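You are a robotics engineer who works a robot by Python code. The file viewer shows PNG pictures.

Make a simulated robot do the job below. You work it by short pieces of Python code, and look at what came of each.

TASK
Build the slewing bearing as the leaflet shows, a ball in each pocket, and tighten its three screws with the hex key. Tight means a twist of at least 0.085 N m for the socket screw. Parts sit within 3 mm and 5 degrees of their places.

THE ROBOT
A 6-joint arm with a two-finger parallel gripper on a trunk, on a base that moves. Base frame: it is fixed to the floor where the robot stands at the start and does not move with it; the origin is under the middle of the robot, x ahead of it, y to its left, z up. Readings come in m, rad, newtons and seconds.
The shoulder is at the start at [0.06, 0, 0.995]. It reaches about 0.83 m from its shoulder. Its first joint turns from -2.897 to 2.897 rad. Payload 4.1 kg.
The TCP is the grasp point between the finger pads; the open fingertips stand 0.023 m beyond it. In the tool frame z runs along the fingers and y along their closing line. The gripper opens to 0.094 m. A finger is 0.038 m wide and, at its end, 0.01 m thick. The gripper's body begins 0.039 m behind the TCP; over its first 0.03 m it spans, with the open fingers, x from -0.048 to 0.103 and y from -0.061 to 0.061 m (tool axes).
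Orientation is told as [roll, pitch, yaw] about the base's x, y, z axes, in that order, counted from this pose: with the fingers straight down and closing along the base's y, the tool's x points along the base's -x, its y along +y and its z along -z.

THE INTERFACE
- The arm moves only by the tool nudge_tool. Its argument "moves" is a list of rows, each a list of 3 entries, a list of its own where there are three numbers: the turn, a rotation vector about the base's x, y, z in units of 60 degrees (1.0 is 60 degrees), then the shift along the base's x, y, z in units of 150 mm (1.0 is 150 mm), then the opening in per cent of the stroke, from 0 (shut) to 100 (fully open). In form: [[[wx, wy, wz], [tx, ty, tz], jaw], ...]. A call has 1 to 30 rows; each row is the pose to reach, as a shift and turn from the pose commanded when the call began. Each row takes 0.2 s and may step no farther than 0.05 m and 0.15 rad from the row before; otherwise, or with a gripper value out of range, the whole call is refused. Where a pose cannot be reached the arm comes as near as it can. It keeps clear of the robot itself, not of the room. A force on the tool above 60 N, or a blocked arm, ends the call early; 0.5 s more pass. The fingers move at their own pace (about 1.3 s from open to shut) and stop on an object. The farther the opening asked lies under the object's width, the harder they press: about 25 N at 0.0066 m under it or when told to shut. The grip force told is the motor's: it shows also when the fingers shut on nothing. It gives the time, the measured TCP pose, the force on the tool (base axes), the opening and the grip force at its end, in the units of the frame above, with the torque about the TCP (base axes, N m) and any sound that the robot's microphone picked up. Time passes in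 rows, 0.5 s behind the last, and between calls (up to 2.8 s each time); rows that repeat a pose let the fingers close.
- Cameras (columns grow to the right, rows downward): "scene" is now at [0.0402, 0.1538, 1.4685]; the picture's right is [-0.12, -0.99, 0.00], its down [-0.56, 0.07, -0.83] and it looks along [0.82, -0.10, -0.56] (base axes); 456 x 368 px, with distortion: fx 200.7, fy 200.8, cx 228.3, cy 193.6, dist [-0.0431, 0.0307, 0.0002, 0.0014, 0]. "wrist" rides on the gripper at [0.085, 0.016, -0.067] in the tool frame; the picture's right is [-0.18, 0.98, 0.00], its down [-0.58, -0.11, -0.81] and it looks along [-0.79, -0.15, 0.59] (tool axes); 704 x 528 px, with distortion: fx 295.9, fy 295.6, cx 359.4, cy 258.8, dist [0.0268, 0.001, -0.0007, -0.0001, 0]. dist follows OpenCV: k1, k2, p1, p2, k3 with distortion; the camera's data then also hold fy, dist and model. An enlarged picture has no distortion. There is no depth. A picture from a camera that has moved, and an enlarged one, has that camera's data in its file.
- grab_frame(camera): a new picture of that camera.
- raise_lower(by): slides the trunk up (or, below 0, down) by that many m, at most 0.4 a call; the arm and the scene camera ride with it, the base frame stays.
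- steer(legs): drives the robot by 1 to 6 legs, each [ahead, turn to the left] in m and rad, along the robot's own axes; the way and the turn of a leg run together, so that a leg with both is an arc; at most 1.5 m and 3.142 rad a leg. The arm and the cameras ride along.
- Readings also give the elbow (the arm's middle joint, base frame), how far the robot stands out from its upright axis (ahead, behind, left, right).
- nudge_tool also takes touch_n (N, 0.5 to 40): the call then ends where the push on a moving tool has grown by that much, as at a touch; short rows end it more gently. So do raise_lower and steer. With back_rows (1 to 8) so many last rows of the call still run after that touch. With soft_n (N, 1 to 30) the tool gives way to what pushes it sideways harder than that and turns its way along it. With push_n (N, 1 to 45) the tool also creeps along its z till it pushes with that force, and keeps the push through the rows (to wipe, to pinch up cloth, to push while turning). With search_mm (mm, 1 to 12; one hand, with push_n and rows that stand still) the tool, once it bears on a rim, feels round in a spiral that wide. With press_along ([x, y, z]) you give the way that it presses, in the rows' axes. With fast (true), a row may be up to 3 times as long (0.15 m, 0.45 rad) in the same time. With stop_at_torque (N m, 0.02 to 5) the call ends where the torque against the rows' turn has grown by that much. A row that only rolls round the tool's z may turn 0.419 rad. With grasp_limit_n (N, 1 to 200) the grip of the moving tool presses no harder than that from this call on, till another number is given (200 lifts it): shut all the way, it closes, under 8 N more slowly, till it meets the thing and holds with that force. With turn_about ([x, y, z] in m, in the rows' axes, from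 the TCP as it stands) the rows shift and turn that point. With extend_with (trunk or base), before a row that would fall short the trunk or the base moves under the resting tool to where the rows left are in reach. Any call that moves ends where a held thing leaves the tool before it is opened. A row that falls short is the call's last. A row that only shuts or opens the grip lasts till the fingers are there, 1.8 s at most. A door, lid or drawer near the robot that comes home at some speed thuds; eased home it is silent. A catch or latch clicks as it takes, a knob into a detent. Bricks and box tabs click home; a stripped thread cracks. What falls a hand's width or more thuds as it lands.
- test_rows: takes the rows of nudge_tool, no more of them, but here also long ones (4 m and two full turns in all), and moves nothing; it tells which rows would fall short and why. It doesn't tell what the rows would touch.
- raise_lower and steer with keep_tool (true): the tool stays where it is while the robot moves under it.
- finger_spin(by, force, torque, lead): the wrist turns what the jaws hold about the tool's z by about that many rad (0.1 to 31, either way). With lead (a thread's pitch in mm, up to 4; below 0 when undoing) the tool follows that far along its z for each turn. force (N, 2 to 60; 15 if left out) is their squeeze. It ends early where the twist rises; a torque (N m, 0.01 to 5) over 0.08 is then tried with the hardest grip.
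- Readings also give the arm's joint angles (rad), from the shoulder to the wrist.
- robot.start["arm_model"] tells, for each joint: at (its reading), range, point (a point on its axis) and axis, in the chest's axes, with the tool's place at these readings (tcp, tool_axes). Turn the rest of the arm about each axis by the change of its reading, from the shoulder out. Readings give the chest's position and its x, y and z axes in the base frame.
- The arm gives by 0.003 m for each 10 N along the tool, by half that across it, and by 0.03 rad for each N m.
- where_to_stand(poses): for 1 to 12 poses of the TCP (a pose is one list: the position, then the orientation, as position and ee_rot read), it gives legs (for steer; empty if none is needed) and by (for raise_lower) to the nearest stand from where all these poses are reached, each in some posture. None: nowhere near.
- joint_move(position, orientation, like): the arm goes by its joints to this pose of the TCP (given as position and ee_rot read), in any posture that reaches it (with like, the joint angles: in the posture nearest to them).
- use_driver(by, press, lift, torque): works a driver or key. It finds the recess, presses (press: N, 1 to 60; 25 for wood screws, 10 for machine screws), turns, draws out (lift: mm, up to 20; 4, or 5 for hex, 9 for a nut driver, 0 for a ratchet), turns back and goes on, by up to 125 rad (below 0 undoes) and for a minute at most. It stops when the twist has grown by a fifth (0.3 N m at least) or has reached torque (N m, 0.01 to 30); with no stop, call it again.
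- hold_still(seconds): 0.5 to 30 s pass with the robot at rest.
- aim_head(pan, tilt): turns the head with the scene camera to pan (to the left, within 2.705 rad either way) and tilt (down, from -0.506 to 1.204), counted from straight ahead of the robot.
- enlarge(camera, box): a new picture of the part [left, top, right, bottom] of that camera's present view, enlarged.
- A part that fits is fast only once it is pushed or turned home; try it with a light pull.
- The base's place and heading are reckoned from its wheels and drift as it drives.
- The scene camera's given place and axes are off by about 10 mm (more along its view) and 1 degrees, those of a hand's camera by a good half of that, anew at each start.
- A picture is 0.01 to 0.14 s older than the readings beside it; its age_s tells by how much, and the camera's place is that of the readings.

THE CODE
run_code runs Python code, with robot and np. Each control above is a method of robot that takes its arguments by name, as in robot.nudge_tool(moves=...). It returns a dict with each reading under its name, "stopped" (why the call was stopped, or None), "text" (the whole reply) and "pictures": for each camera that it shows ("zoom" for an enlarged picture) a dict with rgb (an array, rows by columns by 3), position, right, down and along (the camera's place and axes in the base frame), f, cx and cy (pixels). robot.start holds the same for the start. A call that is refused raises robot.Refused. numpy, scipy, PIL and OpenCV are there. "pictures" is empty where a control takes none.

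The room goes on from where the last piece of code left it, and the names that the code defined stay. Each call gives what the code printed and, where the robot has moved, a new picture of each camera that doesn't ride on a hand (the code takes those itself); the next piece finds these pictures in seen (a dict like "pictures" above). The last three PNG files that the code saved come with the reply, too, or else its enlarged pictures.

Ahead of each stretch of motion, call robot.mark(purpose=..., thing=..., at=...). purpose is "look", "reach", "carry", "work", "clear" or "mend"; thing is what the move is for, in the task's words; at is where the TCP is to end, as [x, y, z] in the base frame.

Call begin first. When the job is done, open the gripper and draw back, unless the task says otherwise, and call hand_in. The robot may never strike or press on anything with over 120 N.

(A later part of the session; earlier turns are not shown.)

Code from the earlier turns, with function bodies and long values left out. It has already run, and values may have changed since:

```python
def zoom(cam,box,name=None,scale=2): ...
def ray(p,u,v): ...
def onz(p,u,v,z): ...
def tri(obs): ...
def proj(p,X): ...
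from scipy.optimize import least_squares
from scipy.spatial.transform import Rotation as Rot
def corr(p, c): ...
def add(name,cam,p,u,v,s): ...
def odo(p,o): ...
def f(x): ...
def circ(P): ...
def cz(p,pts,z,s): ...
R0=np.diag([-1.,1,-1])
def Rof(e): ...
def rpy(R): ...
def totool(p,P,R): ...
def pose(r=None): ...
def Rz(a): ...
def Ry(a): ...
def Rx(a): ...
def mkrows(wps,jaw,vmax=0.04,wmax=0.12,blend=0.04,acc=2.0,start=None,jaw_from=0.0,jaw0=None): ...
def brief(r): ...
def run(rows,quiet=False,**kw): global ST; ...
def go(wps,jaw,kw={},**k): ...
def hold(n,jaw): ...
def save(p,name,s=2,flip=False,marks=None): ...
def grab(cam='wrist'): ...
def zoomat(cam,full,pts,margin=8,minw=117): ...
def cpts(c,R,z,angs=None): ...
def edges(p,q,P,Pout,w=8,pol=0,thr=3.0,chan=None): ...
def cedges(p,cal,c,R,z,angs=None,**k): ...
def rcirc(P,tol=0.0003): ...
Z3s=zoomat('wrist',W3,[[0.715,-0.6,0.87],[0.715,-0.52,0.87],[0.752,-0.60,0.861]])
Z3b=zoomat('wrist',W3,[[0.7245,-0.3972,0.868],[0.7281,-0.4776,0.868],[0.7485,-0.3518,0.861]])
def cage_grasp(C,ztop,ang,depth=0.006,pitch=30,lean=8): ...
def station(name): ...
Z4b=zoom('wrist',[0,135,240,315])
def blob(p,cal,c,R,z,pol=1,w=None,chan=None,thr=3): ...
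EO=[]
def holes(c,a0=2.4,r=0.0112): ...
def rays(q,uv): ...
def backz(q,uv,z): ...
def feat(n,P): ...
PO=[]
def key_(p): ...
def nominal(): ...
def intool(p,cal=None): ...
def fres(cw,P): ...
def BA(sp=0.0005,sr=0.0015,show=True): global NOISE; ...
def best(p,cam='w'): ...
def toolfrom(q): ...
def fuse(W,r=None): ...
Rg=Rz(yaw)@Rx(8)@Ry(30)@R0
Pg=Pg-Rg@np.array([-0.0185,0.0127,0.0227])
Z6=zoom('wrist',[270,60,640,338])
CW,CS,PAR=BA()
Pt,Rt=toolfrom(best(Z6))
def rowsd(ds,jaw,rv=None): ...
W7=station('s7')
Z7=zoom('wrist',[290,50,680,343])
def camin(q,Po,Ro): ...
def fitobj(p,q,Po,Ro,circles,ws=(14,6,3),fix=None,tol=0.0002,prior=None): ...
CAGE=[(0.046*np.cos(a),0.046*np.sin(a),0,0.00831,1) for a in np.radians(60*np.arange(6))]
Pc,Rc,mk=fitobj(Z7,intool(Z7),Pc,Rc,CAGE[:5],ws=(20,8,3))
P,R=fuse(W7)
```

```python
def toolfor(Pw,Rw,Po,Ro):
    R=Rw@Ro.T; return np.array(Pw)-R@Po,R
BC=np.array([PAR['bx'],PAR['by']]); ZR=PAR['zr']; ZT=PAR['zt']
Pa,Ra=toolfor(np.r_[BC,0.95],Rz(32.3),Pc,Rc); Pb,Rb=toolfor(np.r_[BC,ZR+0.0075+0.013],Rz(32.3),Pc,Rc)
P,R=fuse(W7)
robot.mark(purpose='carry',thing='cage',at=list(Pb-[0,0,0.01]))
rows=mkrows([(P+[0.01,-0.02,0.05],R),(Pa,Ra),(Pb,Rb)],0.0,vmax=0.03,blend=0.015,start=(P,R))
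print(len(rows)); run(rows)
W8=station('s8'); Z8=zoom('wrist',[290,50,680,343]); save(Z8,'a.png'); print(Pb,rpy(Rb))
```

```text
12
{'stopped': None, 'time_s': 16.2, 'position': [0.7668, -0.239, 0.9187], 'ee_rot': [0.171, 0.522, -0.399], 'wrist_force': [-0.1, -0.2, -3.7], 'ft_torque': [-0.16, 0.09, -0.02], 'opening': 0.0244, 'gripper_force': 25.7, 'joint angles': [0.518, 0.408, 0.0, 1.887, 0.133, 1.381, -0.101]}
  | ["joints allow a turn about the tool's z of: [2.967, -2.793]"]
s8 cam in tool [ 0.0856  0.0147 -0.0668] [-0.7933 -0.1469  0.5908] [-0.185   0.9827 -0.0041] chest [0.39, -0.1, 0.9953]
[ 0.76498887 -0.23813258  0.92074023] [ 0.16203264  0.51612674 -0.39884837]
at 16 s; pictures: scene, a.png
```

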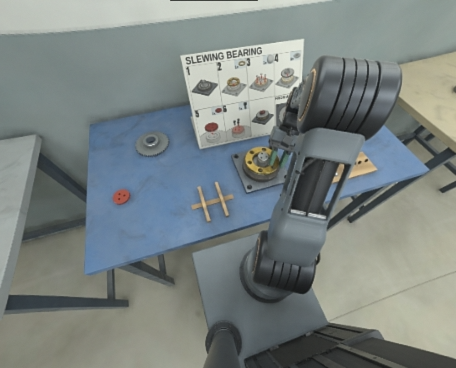

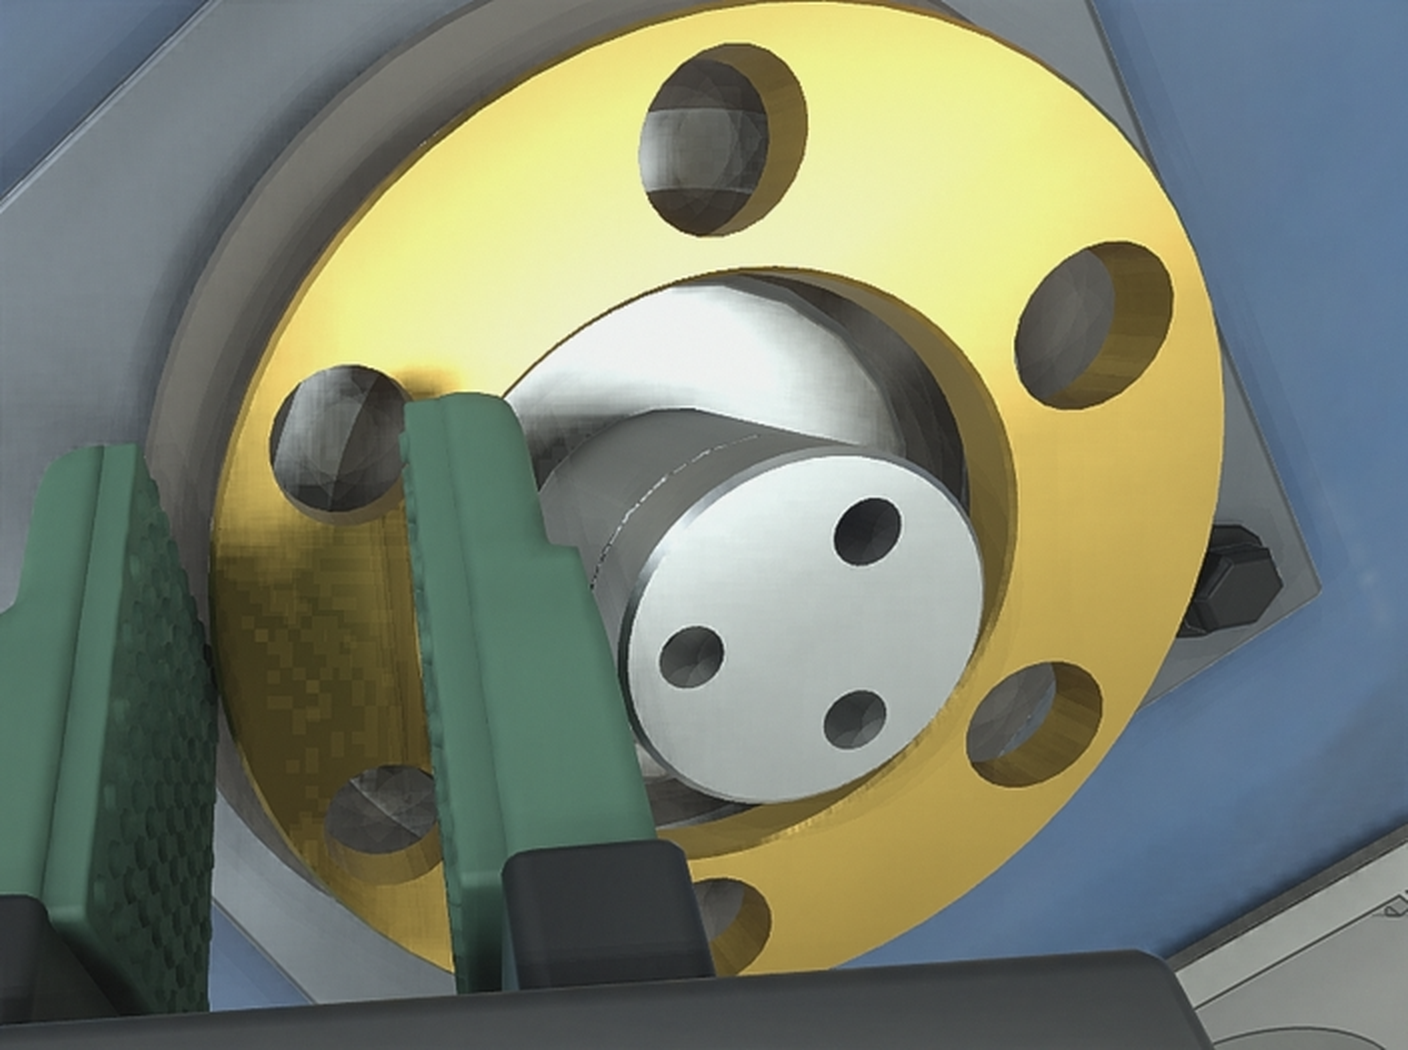

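```python
def addholes(Z,idx=(0,1,2),w=None):
    for i in idx:
        fx,fy,fz,R=feat('hole%d'%i,PAR); b=blob(Z,CW,np.array([fx,fy]),R,fz,w=w)
        if b: print(i,(b[0]-[fx,fy]).round(5),round(b[1],5),len(b[2])); EO.append(('hole%d'%i,'w',Z,b[2]))
Z8h=zoomat('wrist',W8,cpts(BC,0.018,ZT)); addholes(Z8h)
TP,TR=nominal(); CW,CS,PAR=BA()
Pc,Rc,mk=fitobj(Z8,intool(Z8),Pc,Rc,CAGE[:4],ws=(6,3))
Pt,Rt=toolfrom(best(Z8h)); BC=np.array([PAR['bx'],PAR['by']]); ZR=PAR['zr']; ZT=PAR['zt']
print('cage top rel. race centre',Pt+Rt@Pc-np.r_[BC,ZR],Rot.from_matrix(Rt@Rc).as_euler('xyz',degrees=True),Pt)
```

```text
0 [-0.00068 -0.00163] 0.00314 36
1 [-0.0005 -0.0017] 0.00313 36
2 [-0.00054 -0.00151] 0.00314 36
cost 49.7 n 1488 CW [-0.0045  0.0058 -0.007  -0.0036 -0.0011  0.0053] [0.0009 0.0009 0.0008 0.0001 0.0003 0.0005] CS [-0.0057  0.0107 -0.0062  0.0042 -0.0089 -0.0044]
bx=0.78878(0.00040) by=-0.19484(0.00032) zr=0.87928(0.00068) zt=0.91982(0.00066) ro=0.04999(0.00006) ri=0.04195(0.00005) ha=2.27256(0.07606) hr=0.01099(0.00001) hd=0.00316(0.00001) cx=0.70089(0.00041) cy=0.00195(0.00032) cz=0.86908(0.00067) ca=42.28616(0.06742) cr=0.04602(0.00004) cd=0.00832(0.00001) fx=0.01829(0.00015) fy=0.00419(0.00014) fz=0.02274(0.00038) fy2=0.00072(0.00020)
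[[-0.0001  0.0001 -0.0001  0.     -0.     -0.    ]
 [ 0.0008 -0.0003  0.0007 -0.0006 -0.0002 -0.0001]
 [-0.0007  0.0001 -0.0014  0.0005 -0.0002  0.0003]
 [-0.0007  0.0002  0.0011 -0.0005  0.0006 -0.0003]
 [ 0.0005 -0.0002  0.0002 -0.0001 -0.0002  0.0006]
 [ 0.0005  0.0005 -0.0006  0.0008 -0.0003 -0.0007]]
fit: n 137 inliers 134 median mm 0.019
cage top rel. race centre [ 0.00145405 -0.00020479  0.0198467 ] [ 0.50821144 -0.34072221 31.93254637] [ 0.76628158 -0.23846491  0.91932849]
at 16 s; pictures: 075_zoom.png
```

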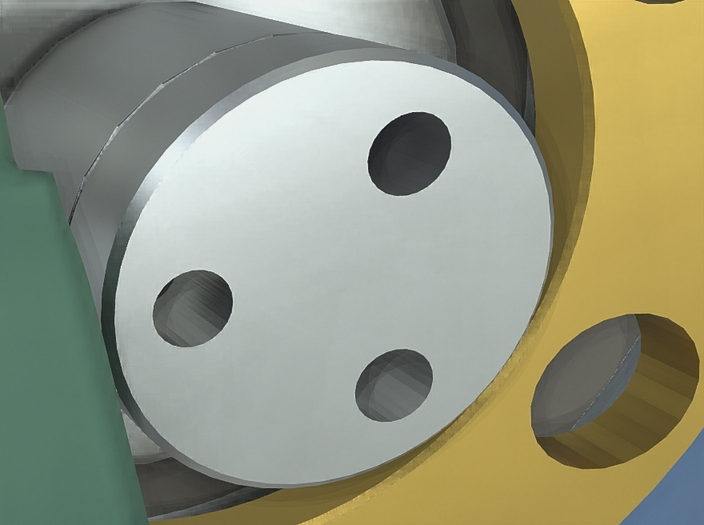

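```python
d=np.array([-0.00145,0.0002,0])
run(rowsd([d+[0,0,-0.003],d+[0,0,-0.006],d+[0,0,-0.008],d+[0,0,-0.0092]],0.0),touch_n=3)
W9=station('s9'); Z9=zoom('wrist',[290,50,680,343]); Z9h=zoomat('wrist',W9,cpts(BC,0.018,ZT)); save(Z9,'a.png')
def locate(Z,feats,w=None,W=None,r=None,cal=None):
    """true camera for picture Z from known circles (names in PAR)"""
    q=corr(Z,CW); E=[]
    for n in feats:
        fx,fy,fz,R=feat(n,PAR); b=blob(Z,CW,np.array([fx,fy]),R,fz,w=w)
        if b and abs(b[1]-R)<0.1*R: E.append((n,b[2]))
    def f(x):
        qq=corr(Z,CW+x); r=[]
        for n,e in E:
            fx,fy,fz,R=feat(n,PAR); B=backz(qq,e,fz); r.append((np.hypot(B[:,0]-fx,B[:,1]-fy)-R)/0.00004)
        return np.concatenate(r+[x[:3]/0.0012,x[3:]/0.0005])
    s=least_squares(f,np.zeros(6),loss='soft_l1',x_scale=1e-3); print('located with',[n for n,e in E],s.x.round(4))
    NOISE[key_(Z)]=s.x; return toolfrom(corr(Z,CW+s.x))
Pt,Rt=locate(Z9h,['hole0','hole1','hole2'])
Pc,Rc,mk=fitobj(Z9,intool(Z9),Pc,Rc,CAGE[:4],ws=(6,3))
print('cage top rel. race centre',Pt+Rt@Pc-np.r_[BC,ZR],Rot.from_matrix(Rt@Rc).as_euler('xyz',degrees=True),Pt)
```

```text
{'stopped': "stopped in row 4: the force on the tool changed by as much as was asked; the commanded pose now lies on the row's line, as far along as the tool got", 'time_s': 17.7, 'position': [0.7635, -0.2382, 0.9111], 'ee_rot': [0.171, 0.522, -0.399], 'wrist_force': [0.7, 0.0, -4.0], 'ft_torque': [-0.18, 0.1, 0.02], 'opening': 0.0244, 'gripper_force': 24.4, 'joint angles': [0.52, 0.419, 0.0, 1.901, 0.133, 1.356, -0.105]}
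  | ["joints allow a turn about the tool's z of: [2.967, -2.793]", "stopped in row 4: the force on the tool changed by as much as was asked; the commanded pose now lies on the row's line, as far along as the tool got"]
s9 cam in tool [ 0.0845  0.016  -0.068 ] [-0.7931 -0.1476  0.5909] [-0.1844  0.9829 -0.002 ] chest [0.39, -0.1, 0.9953]
located with ['hole0', 'hole1', 'hole2'] [ 0.0003 -0.0001  0.0008  0.0003 -0.0009  0.0001]
fit: n 118 inliers 116 median mm 0.017
cage top rel. race centre [-0.00048129  0.00052013  0.01184225] [ 0.41832082 -0.25129684 31.9393558 ] [ 0.76437144 -0.23772375  0.91137881]
at 18 s; pictures: scene, a.png
```

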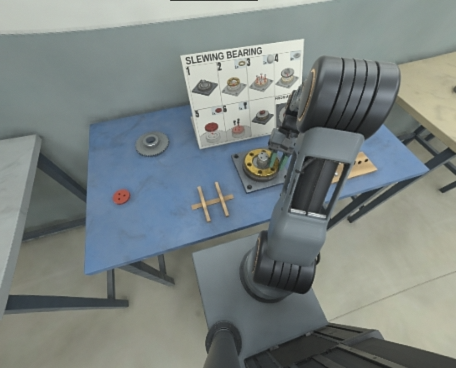

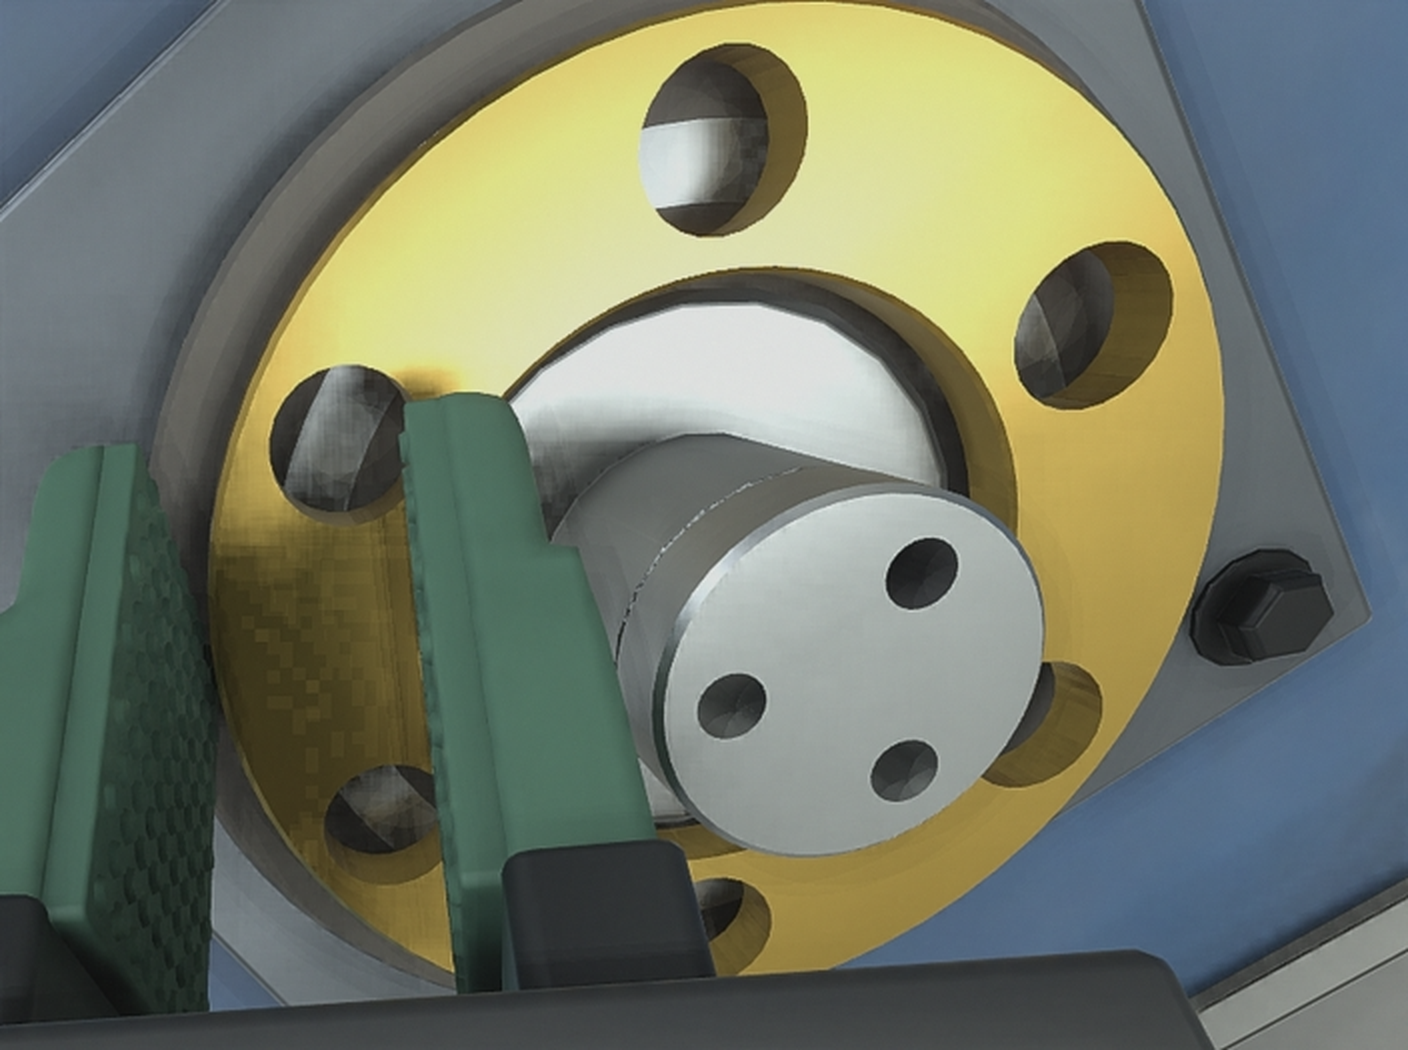

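```python
d=np.array([0.0003,-0.0004,-0.0004])
robot.mark(purpose='clear',thing='cage',at=[0.755,-0.255,0.975])
run(rowsd([d],0.0)+rowsd([d]*3,0.031))
up=Rz(-27.7)@np.array([0,-0.10,1.0])
run(rowsd([up*h for h in(0.004,0.015,0.035,0.055,0.066)],0.031))
W10=station('s10'); Z10=zoomat('wrist',W10,cpts(BC,0.06,ZR+0.0075)); save(Z10,'a.png')
```

```text
{'stopped': None, 'time_s': 19.0, 'position': [0.7636, -0.2387, 0.9114], 'ee_rot': [0.172, 0.521, -0.401], 'wrist_force': [-0.6, -1.0, 2.5], 'ft_torque': [-0.09, 0.0, 0.04], 'opening': 0.0317, 'gripper_force': 1.0, 'joint angles': [0.52, 0.421, 0.0, 1.897, 0.131, 1.358, -0.103]}
  | ['mean force: [-0.95, -0.29, 2.77]', "joints allow a turn about the tool's z of: [2.967, -2.793]"]
{'stopped': None, 'time_s': 20.5, 'position': [0.7599, -0.2437, 0.9773], 'ee_rot': [0.173, 0.52, -0.401], 'wrist_force': [0.5, 0.9, 0.4], 'ft_torque': [0.0, 0.01, 0.0], 'opening': 0.0311, 'gripper_force': 0.0, 'joint angles': [0.536, 0.309, 0.0, 1.836, 0.12, 1.531, -0.094]}
  | ["joints allow a turn about the tool's z of: [2.967, -2.793]"]
s10 cam in tool [ 0.0835  0.0159 -0.0668] [-0.7926 -0.1494  0.5911] [-0.1844  0.9828  0.0012] chest [0.3899, -0.1, 0.9953]
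at 20 s; pictures: scene, a.png
```

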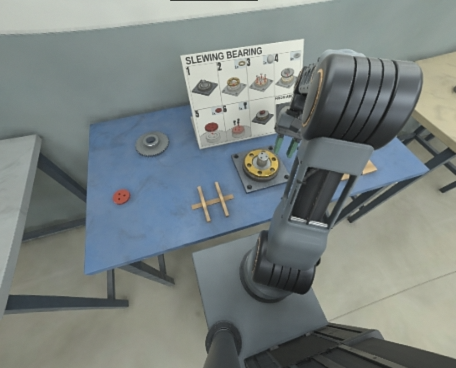

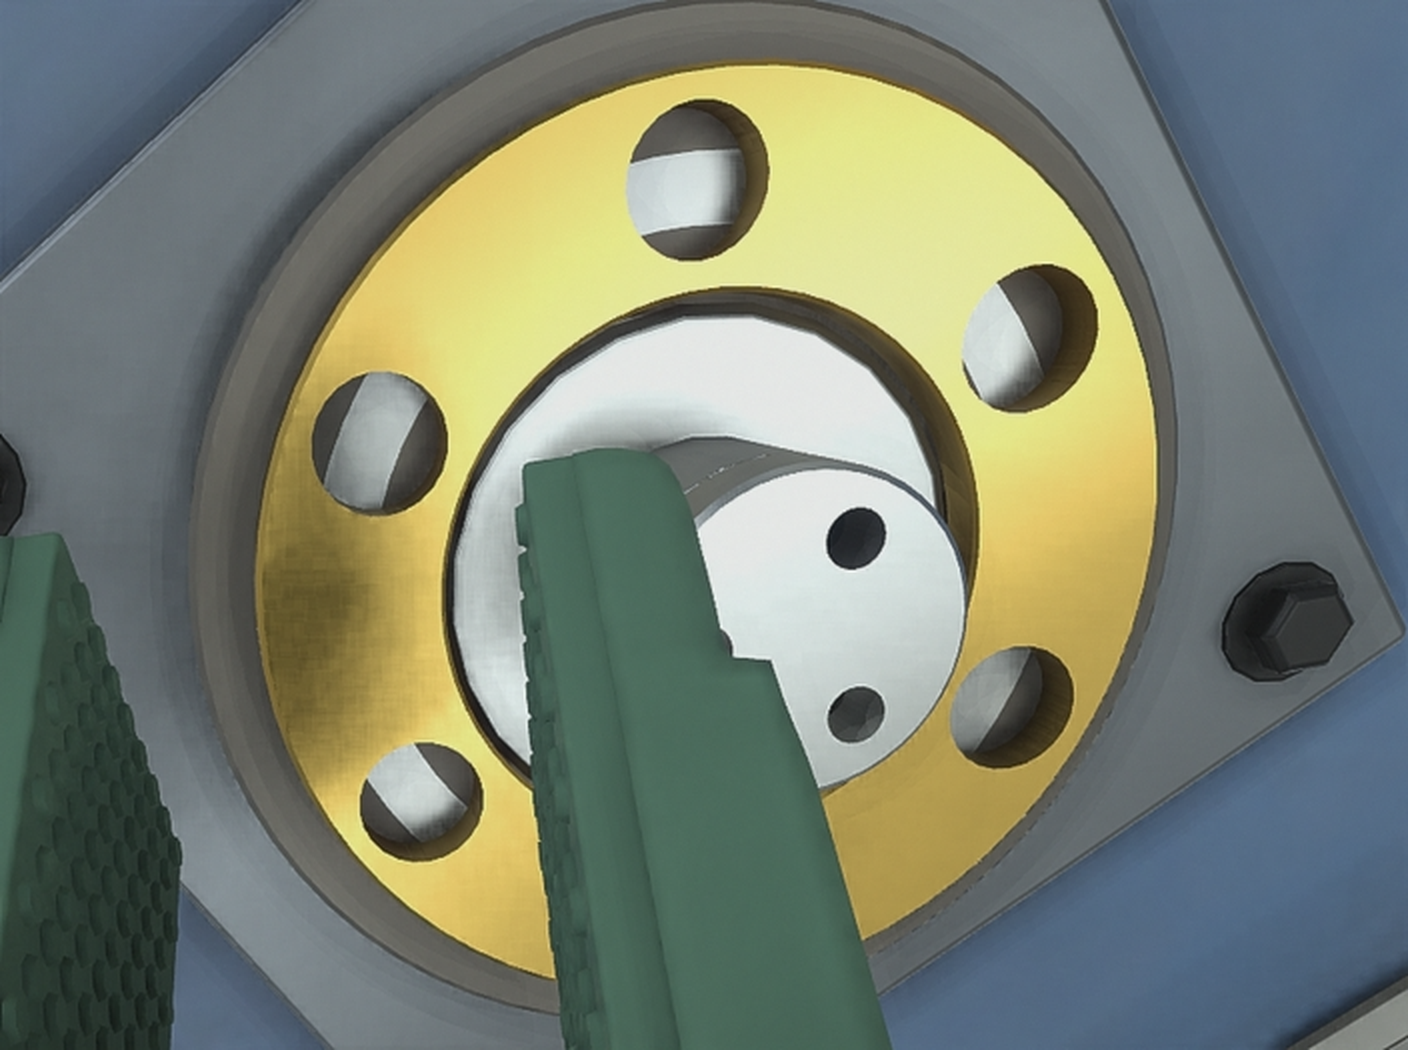

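```python
Z10h=zoomat('wrist',W10,cpts(BC,0.018,ZT))
Pt,Rt=locate(Z10h,['hole0','hole1'])
Pk,Rk,mk=fitobj(Z10,best(Z10),np.r_[BC,ZR+0.0075],Rz(32),CAGE[:5],ws=(14,6,3))
print('cage top rel. race centre',Pk-np.r_[BC,ZR],Rot.from_matrix(Rk).as_euler('xyz',degrees=True))
save(Z4b,'a.png'); save(Z3b,'b.png')
Z10b=zoom('wrist',[0,200,230,372]); save(Z10b,'c.png')
```

```text
located with ['hole0', 'hole1'] [-0.0001  0.0001  0.0003  0.0002  0.0001 -0.0006]
fit: n 162 inliers 160 median mm 0.019
cage top rel. race centre [-3.56982075e-05  6.23550205e-04  7.65233599e-03] [-0.03551725  0.0529594  31.88046797]
at 20 s; pictures: a.png, b.png, c.png
```

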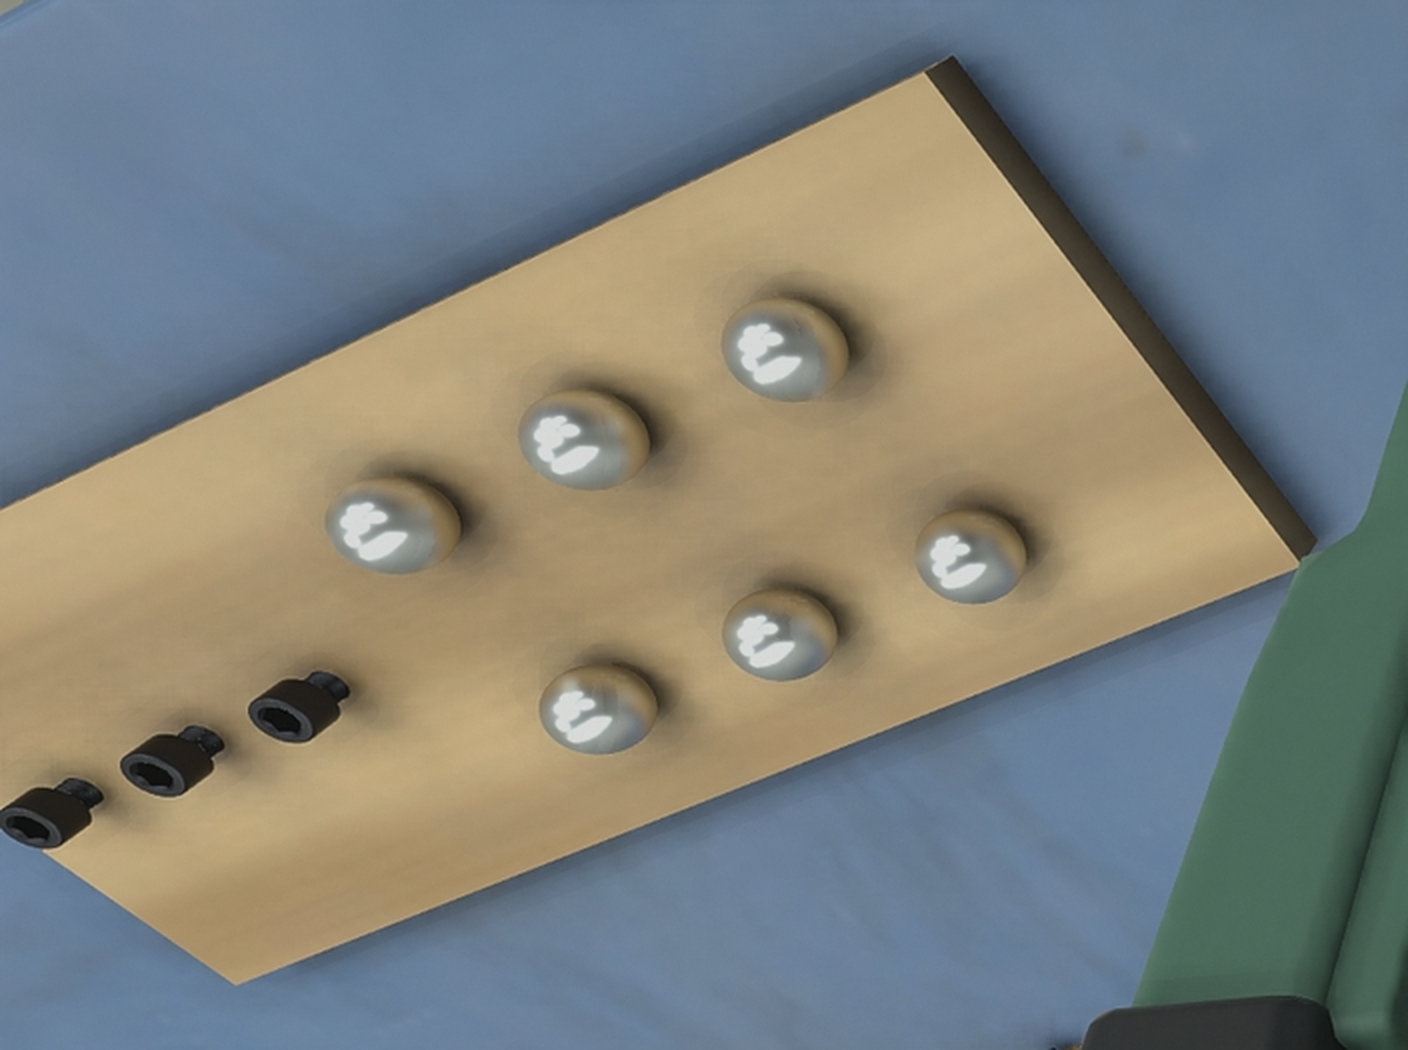

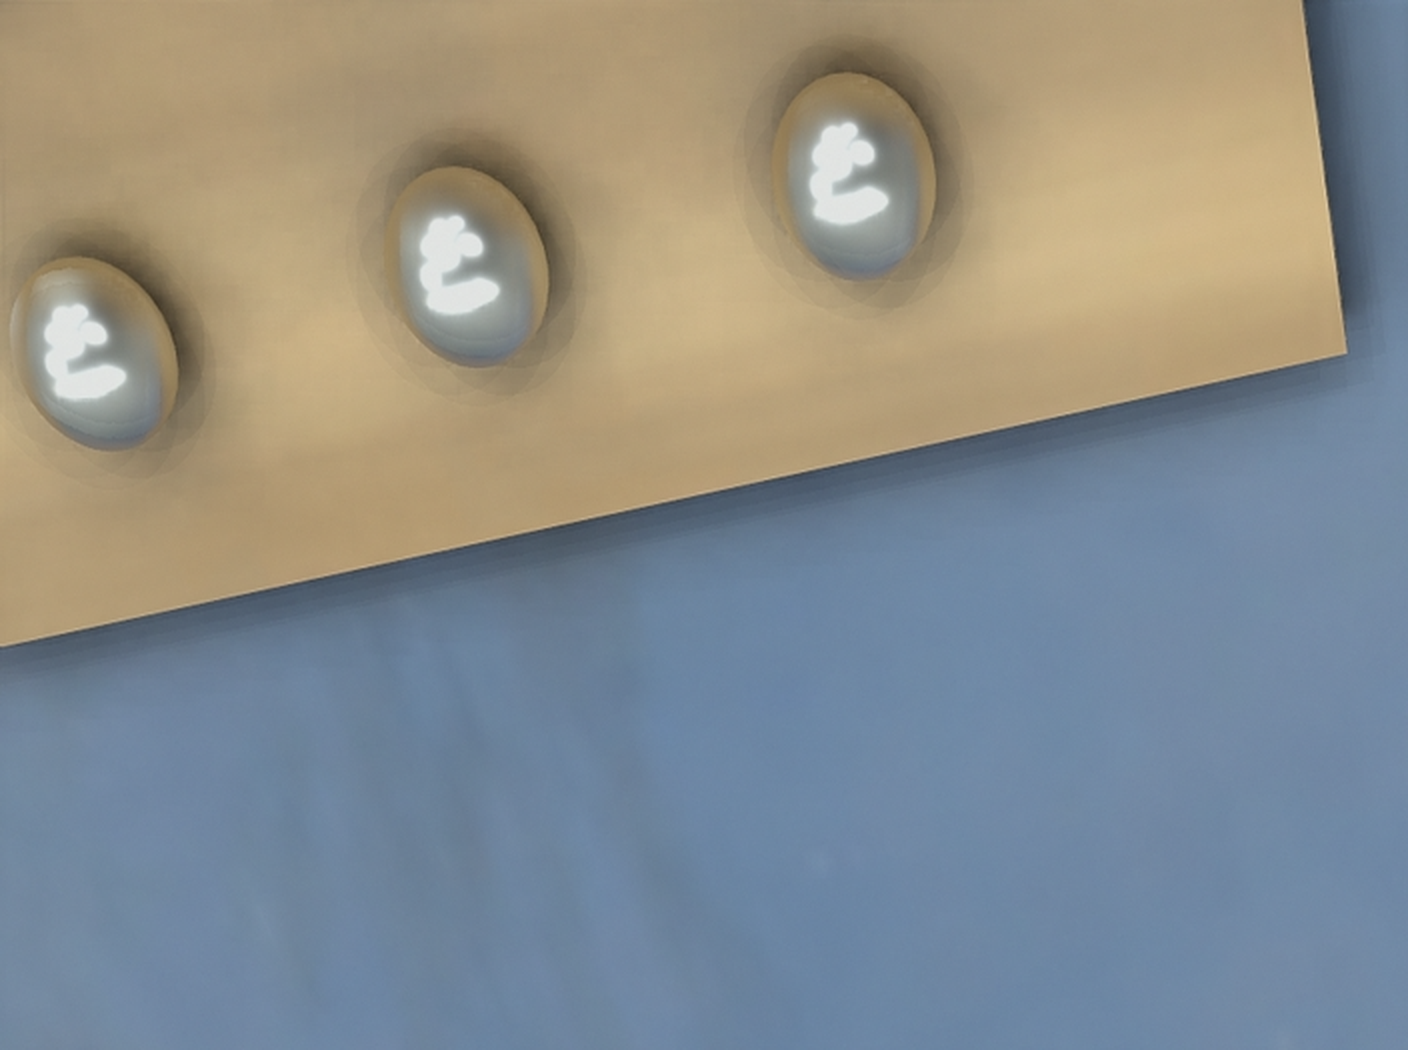

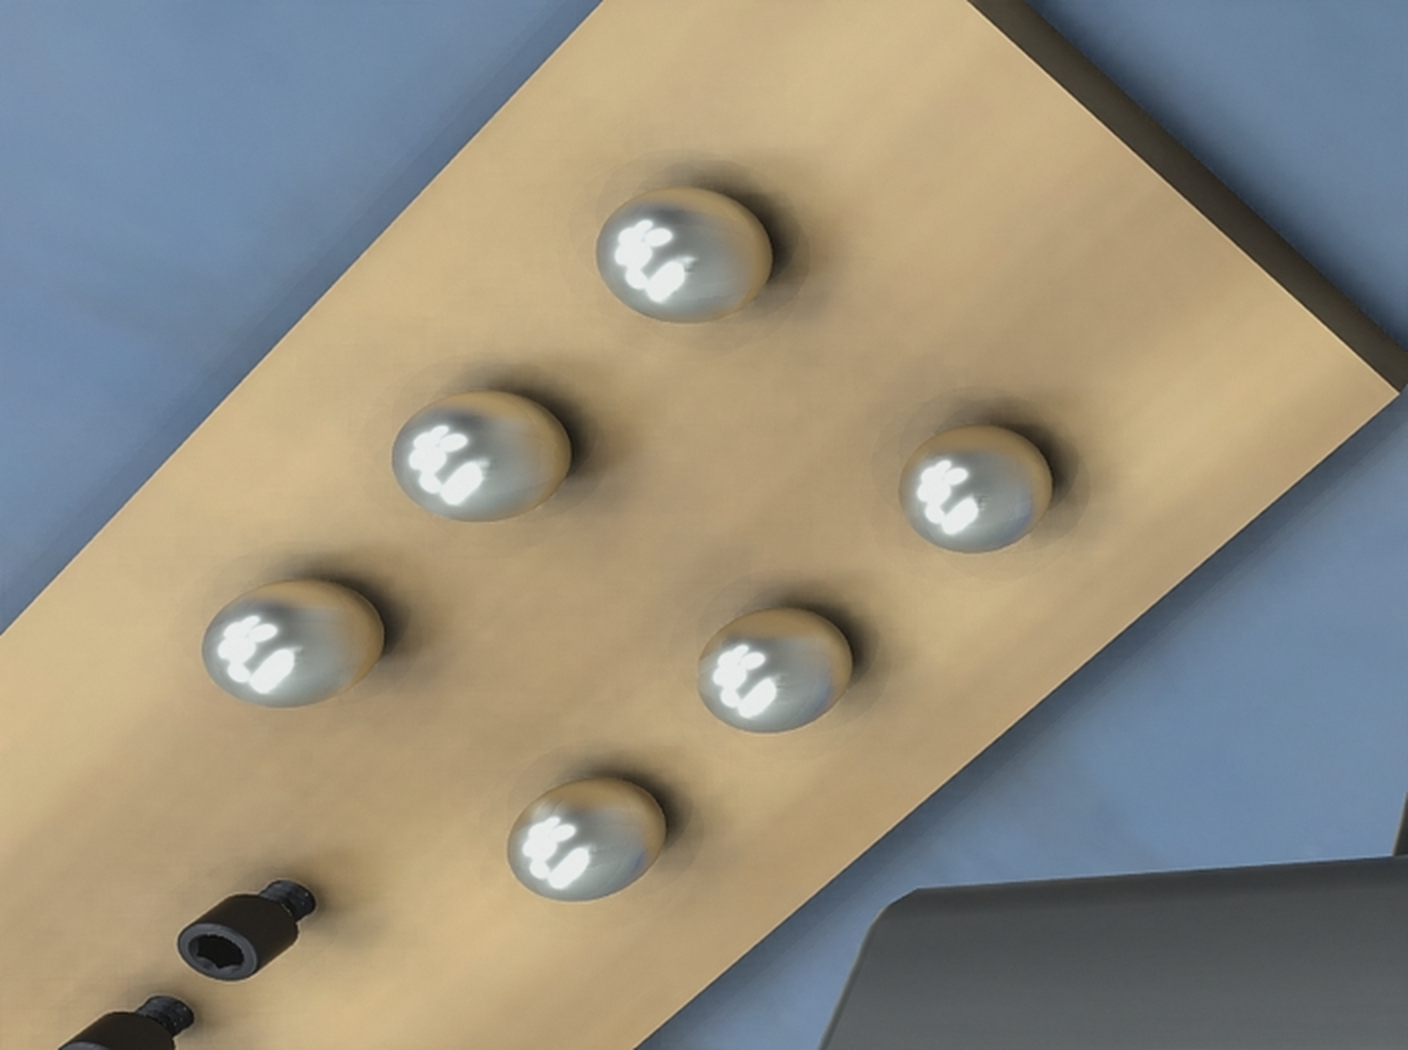

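```python
def addpt(n,L,s=2):
    for Z,u,v in L: PO.append((n,'w',Z,(u+0.5)/s-0.5,(v+0.5)/s-0.5))
    X,res=tri([(best(o[2]),o[3],o[4]) for o in PO if o[0]==n])
    PAR.update({n+'_x':X[0],n+'_y':X[1],n+'_z':X[2]}); print(n,X.round(4),res)
def pt(n): return np.array([PAR[n+'_x'],PAR[n+'_y'],PAR[n+'_z']])
addholes(Z9h); addholes(Z10h,(0,1))
addpt('b1',[(Z4b,786,350),(Z10b,685,255)]); addpt('b2',[(Z4b,585,440),(Z10b,482,456)]); addpt('b3',[(Z4b,393,525),(Z10b,294,643)])
addpt('b4',[(Z4b,971,556),(Z10b,976,489),(Z3b,854,176)]); addpt('b5',[(Z4b,780,635),(Z10b,775,670),(Z3b,467,266)]); addpt('b6',[(Z4b,599,708),(Z10b,587,839),(Z3b,94,354)])
addpt('boardBL',[(Z4b,1301,563),(Z3b,1347,353),(Z10b,1399,394)]); addpt('boardBR',[(Z4b,236,985),(Z3s,646,880)])
addpt('s1',[(Z4b,279,719),(Z3s,1064,159),(Z10b,218,951)]); addpt('s2',[(Z4b,151,774),(Z3s,730,241)]); addpt('s3',[(Z4b,28,829),(Z3s,405,321)])
TP,TR=nominal(); CW,CS,PAR=BA(show=False); print(CW.round(4))
for n in 'b1 b2 b3 b4 b5 b6 boardBL boardBR s1 s2 s3'.split(): print(n,pt(n).round(4))
q=best(Z10b); print('ball dia',(552-425)/2/Z10b['f']*np.dot(pt('b4')-q['position'],q['along']))
q=best(Z4b); print('FL',onz(q,925/2,71/2,PAR['boardBL_z']),[onz(q,952/2,56/2,z).round(4) for z in(0.846,0.848,0.85)])
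print(PAR['bx'],PAR['by'],PAR['zr'],PAR['zt'])
```

```text
0 [ 0.00083 -0.00054] 0.00318 36
1 [ 0.00074 -0.00051] 0.00318 36
2 [ 0.00076 -0.0006 ] 0.00318 36
0 [-0.00035 -0.00029] 0.00315 36
1 [-0.00028 -0.00033] 0.00315 36
b1 [ 0.6868 -0.399   0.8645] [0. 0.]
b2 [ 0.6884 -0.4389  0.8646] [0. 0.]
b3 [ 0.6899 -0.4794  0.8642] [0. 0.]
b4 [ 0.7268 -0.3975  0.8643] [0.     0.0001 0.    ]
b5 [ 0.7284 -0.4374  0.8645] [0.0001 0.0001 0.    ]
b6 [ 0.73   -0.4776  0.8642] [0.0002 0.0001 0.0001]
boardBL [ 0.7499 -0.3516  0.8578] [0.0004 0.0003 0.0002]
boardBR [ 0.7602 -0.6018  0.8578] [0.0002 0.0002]
s1 [ 0.7117 -0.5234  0.8687] [0.0003 0.0003 0.    ]
s2 [ 0.7128 -0.5533  0.8688] [0.0002 0.0002]
s3 [ 0.7142 -0.5833  0.8691] [0.0001 0.0001]
[-0.0045  0.0057 -0.0069 -0.0037 -0.0014  0.0052]
b1 [ 0.6866 -0.3988  0.8647]
b2 [ 0.6882 -0.4386  0.8649]
b3 [ 0.6897 -0.479   0.8645]
b4 [ 0.7265 -0.3975  0.8643]
b5 [ 0.728  -0.4375  0.8644]
b6 [ 0.7297 -0.4777  0.8642]
boardBL [ 0.7497 -0.3516  0.8581]
boardBR [ 0.76   -0.6019  0.8577]
s1 [ 0.7115 -0.5234  0.8687]
s2 [ 0.7126 -0.5533  0.8689]
s3 [ 0.7138 -0.5834  0.8689]
ball dia 0.01571582717230579
FL [ 0.65988994 -0.3550155   0.85805466] [array([ 0.6602, -0.3574,  0.846 ]), array([ 0.6601, -0.3562,  0.848 ]), array([ 0.66 , -0.355,  0.85 ])]
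0.78854606895395 -0.19493209861249639 0.879225086804866 0.9197516108021516
at 20 s; pictures: none, as the robot has not moved
```

```python
TIP=0.0227
def now():
    return fuse(grab())
def Rd(yaw): return Rz(yaw)@R0
POCK=[Pk+Rk@np.array([c[0],c[1],0]) for c in CAGE]   # 32,92,152,212,272,332 deg
plan=[('b4',1,2),('b1',2,-10),('b5',0,14),('b2',3,14),('b6',5,-10),('b3',4,2)]
def ballpose(n): return np.r_[pt(n)[:2],0.8644-0.003+TIP]
n,k,yaw=plan[0]; Pb=ballpose(n)
robot.mark(purpose='reach',thing='ball',at=list(Pb))
P,R=now()
run(mkrows([(Pb+[0,0.01,0.06],Rd(yaw)),(Pb,Rd(yaw))],0.026,blend=0.03,start=(P,R)))
W11=station('s11'); Z11=zoom('wrist',[270,130,470,280]); save(Z11,'a.png'); print(Pb,fuse(W11)[0])
```

```text
{'stopped': None, 'time_s': 23.0, 'position': [0.7271, -0.3971, 0.8845], 'ee_rot': [-0.006, -0.001, 0.04], 'wrist_force': [0.5, -0.3, 0.2], 'ft_torque': [-0.02, -0.01, -0.01], 'opening': 0.0265, 'gripper_force': 0.0, 'joint angles': [0.857, 0.36, 0.0, 2.0, -0.003, 0.778, -0.86]}
  | ["joints allow a turn about the tool's z of: [3.84, -2.094]"]
s11 cam in tool [ 0.0851  0.0147 -0.0673] [-0.7926 -0.1471  0.5918] [-0.1841  0.9829 -0.0021] chest [0.3898, -0.1, 0.9953]
[ 0.72647403 -0.3975369   0.8841    ] [ 0.72703616 -0.39749539  0.88462796]
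at 23 s; pictures: scene, a.png
```

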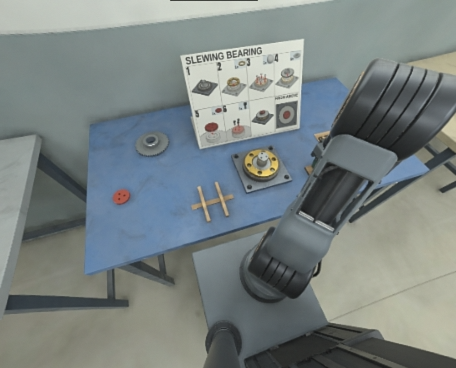

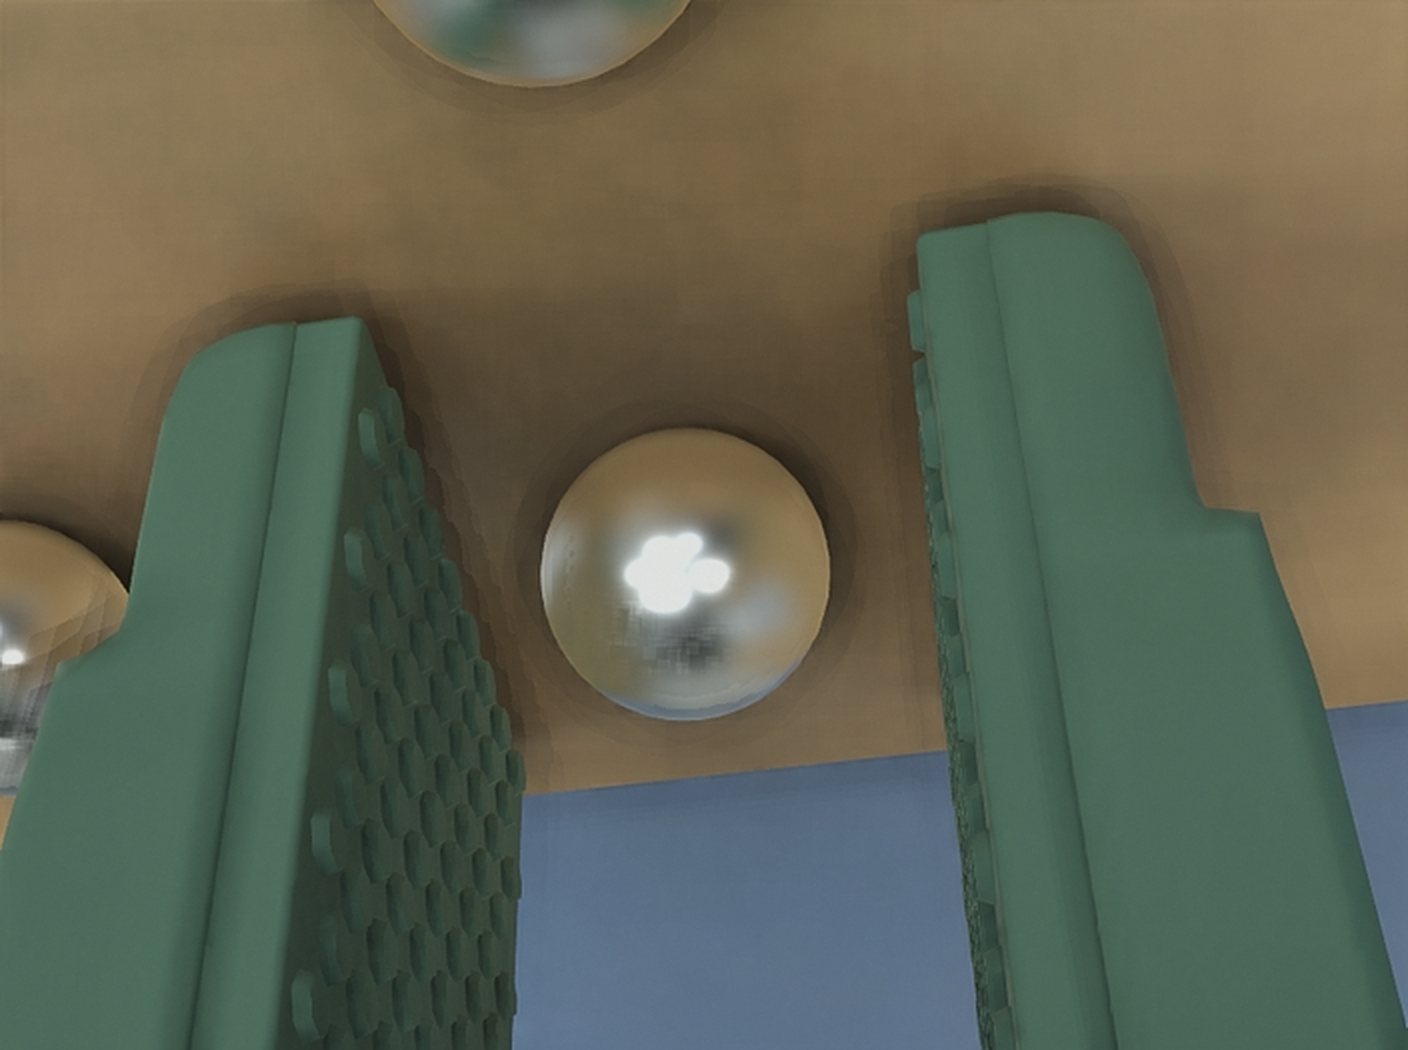

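```python
def ballfit(Z,q,X,R=0.008,ws=(25,8,3),free=True):
    for w in ws:
        d=X-q['position']; L=np.linalg.norm(d); d=d/L; a=np.cross(d,q['right']); a/=np.linalg.norm(a); b=np.cross(d,a)
        t=np.radians(np.arange(0,360,6)); u=np.outer(np.cos(t),a)+np.outer(np.sin(t),b); rr=R*L/np.sqrt(L*L-R*R)
        e=edges(Z,q,X+rr*u,X+(rr+0.001)*u,w=w,thr=1.0); D=rays(q,e); D/=np.linalg.norm(D,axis=1)[:,None]
        s=least_squares(lambda x:(np.linalg.norm(np.cross(x-q['position'],D),axis=1)-R)/0.00004,X,loss='cauchy',f_scale=max(1,w/4),x_scale=1e-3); X=s.x
    return X,int((np.abs(s.fun)<2).sum())
o,d=ray(intool(Z11),686/2,574/2); X,nn=ballfit(Z11,intool(Z11),o+d*0.124,ws=(8,3)); print('ball in tool',X,nn, 'at x=-0.0005:',o+d*((-0.0005-o[0])/d[0]))
robot.mark(purpose='reach',thing='ball',at=list(Pb))
run(hold(1,0.011))
def carry_ball(k,yaw,off,high):
    P,R=now(); Rp=Rd(yaw)
    Pp=np.r_[POCK[k][:2]-(Rp@off)[:2],ZR+0.0075+0.0015+TIP]
    robot.mark(purpose='carry',thing='ball',at=list(Pp))
    run(mkrows([(np.r_[P[:2],high],R),(np.r_[Pp[:2],high],Rp),(Pp,Rp)],0.011,blend=0.018 if high>0.95 else 0.015,start=(P,R)))
    print('aim',Pp.round(4)); return Pp
Pp=carry_ball(1,2,np.array([X[0],0,0]),0.972)
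W12=station('s12'); Z12=zoom('wrist',[170,110,490,350]); save(Z12,'a.png')
```

```text
ball in tool [ 0.00025878 -0.00033561  0.01970538] 60 at x=-0.0005: [-0.0005     -0.00034379  0.02054551]
{'stopped': None, 'time_s': 24.1, 'position': [0.7272, -0.3971, 0.8848], 'ee_rot': [0.002, -0.004, 0.039], 'wrist_force': [1.0, 0.7, 0.5], 'ft_torque': [0.02, 0.01, 0.0], 'opening': 0.0147, 'gripper_force': 12.9, 'joint angles': [0.859, 0.36, 0.0, 1.997, 0.005, 0.782, -0.869]}
  | ['mean force: [0.04, -0.51, 0.33]', "joints allow a turn about the tool's z of: [3.84, -2.094]"]
{'stopped': None, 'time_s': 26.9, 'position': [0.7859, -0.1467, 0.9123], 'ee_rot': [-0.003, 0.008, 0.032], 'wrist_force': [1.1, -0.8, 0.4], 'ft_torque': [0.01, -0.01, 0.04], 'opening': 0.0147, 'gripper_force': 13.4, 'joint angles': [0.176, 0.131, 0.0, 2.222, -0.007, 0.794, -0.169]}
  | ["joints allow a turn about the tool's z of: [3.142, -2.793]"]
aim [ 0.7875 -0.1482  0.911 ]
s12 cam in tool [ 0.0847  0.0147 -0.0645] [-0.7939 -0.1479  0.5898] [-1.834e-01  9.830e-01 -4.000e-04] chest [0.3898, -0.0999, 0.9954]
at 27 s; pictures: scene, a.png
```

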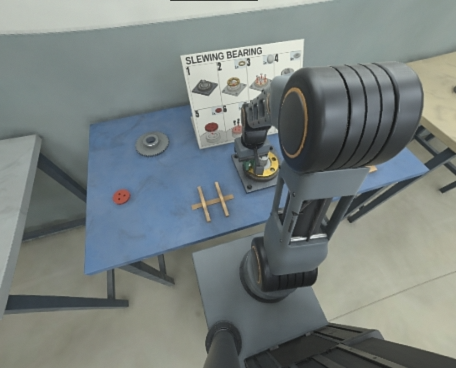

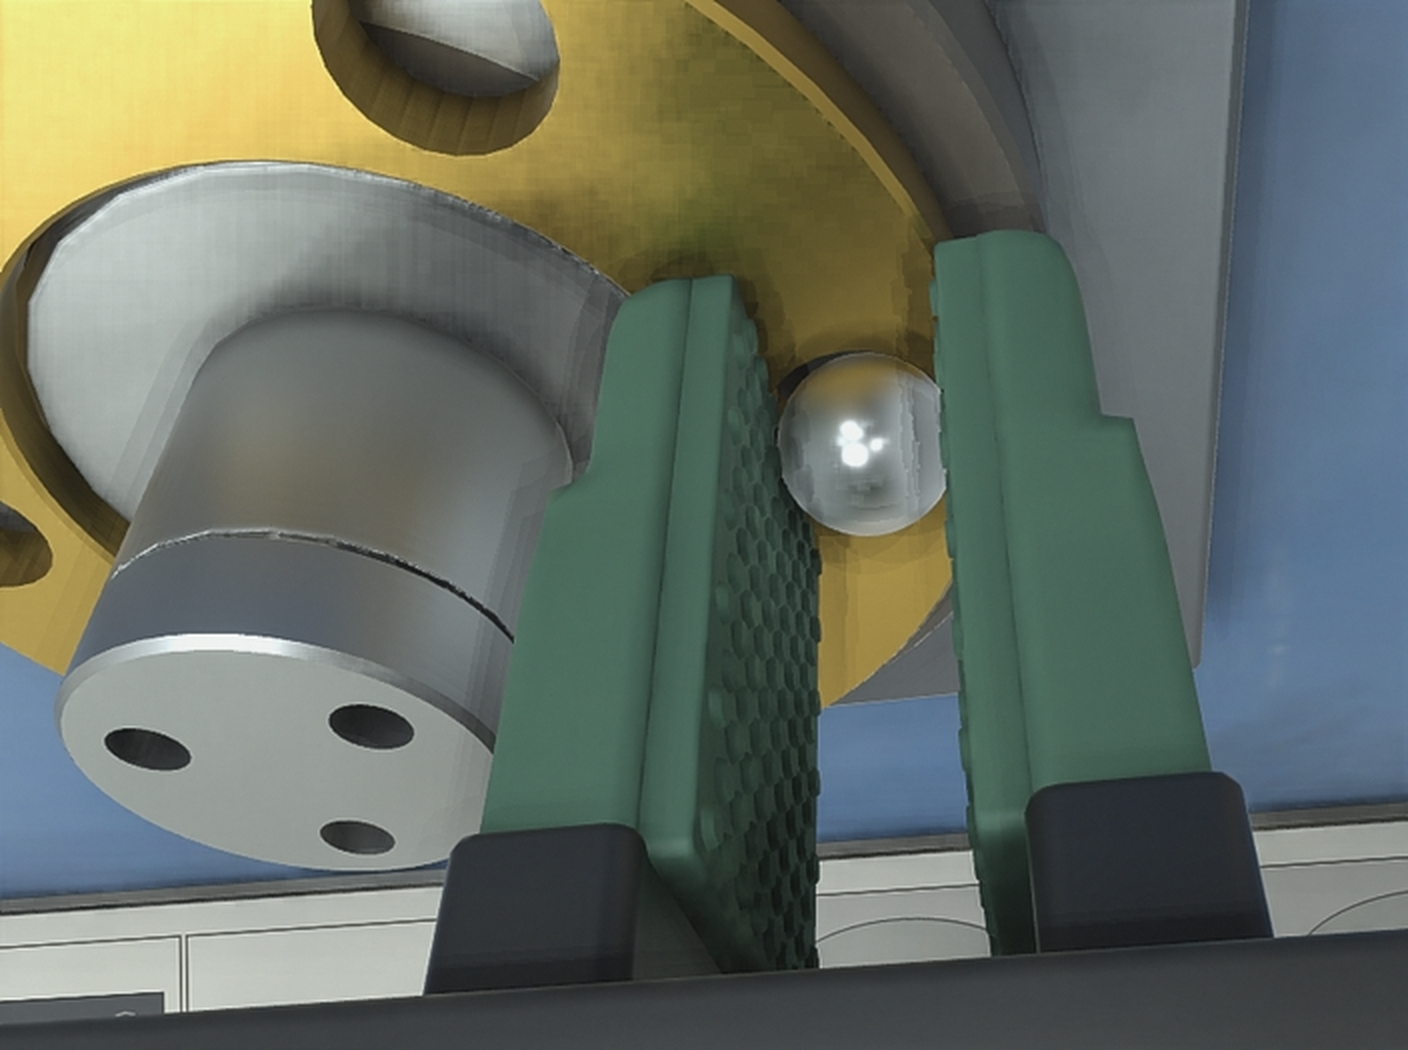

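```python
Z12h=zoomat('wrist',W12,cpts(BC,0.018,ZT))
Pt,Rt=locate(Z12h,['hole0','hole1','hole2'])
X,nn=ballfit(Z12,intool(Z12),np.array([0,0,0.0197]),ws=(8,3)); print(X,nn,'true',Pt,'ball-pocket',Pt+Rt@X-POCK[1])
```

```text
located with ['hole0', 'hole1', 'hole2'] [ 0.0008 -0.0011 -0.0005  0.0005  0.0009 -0.0001]
[ 4.66439262e-04 -9.73872013e-05  1.96063562e-02] 48 true [ 0.78679161 -0.14726001  0.91062523] ball-pocket [-0.00102999  0.00076899  0.00413413]
at 27 s; pictures: 099_zoom.png
```

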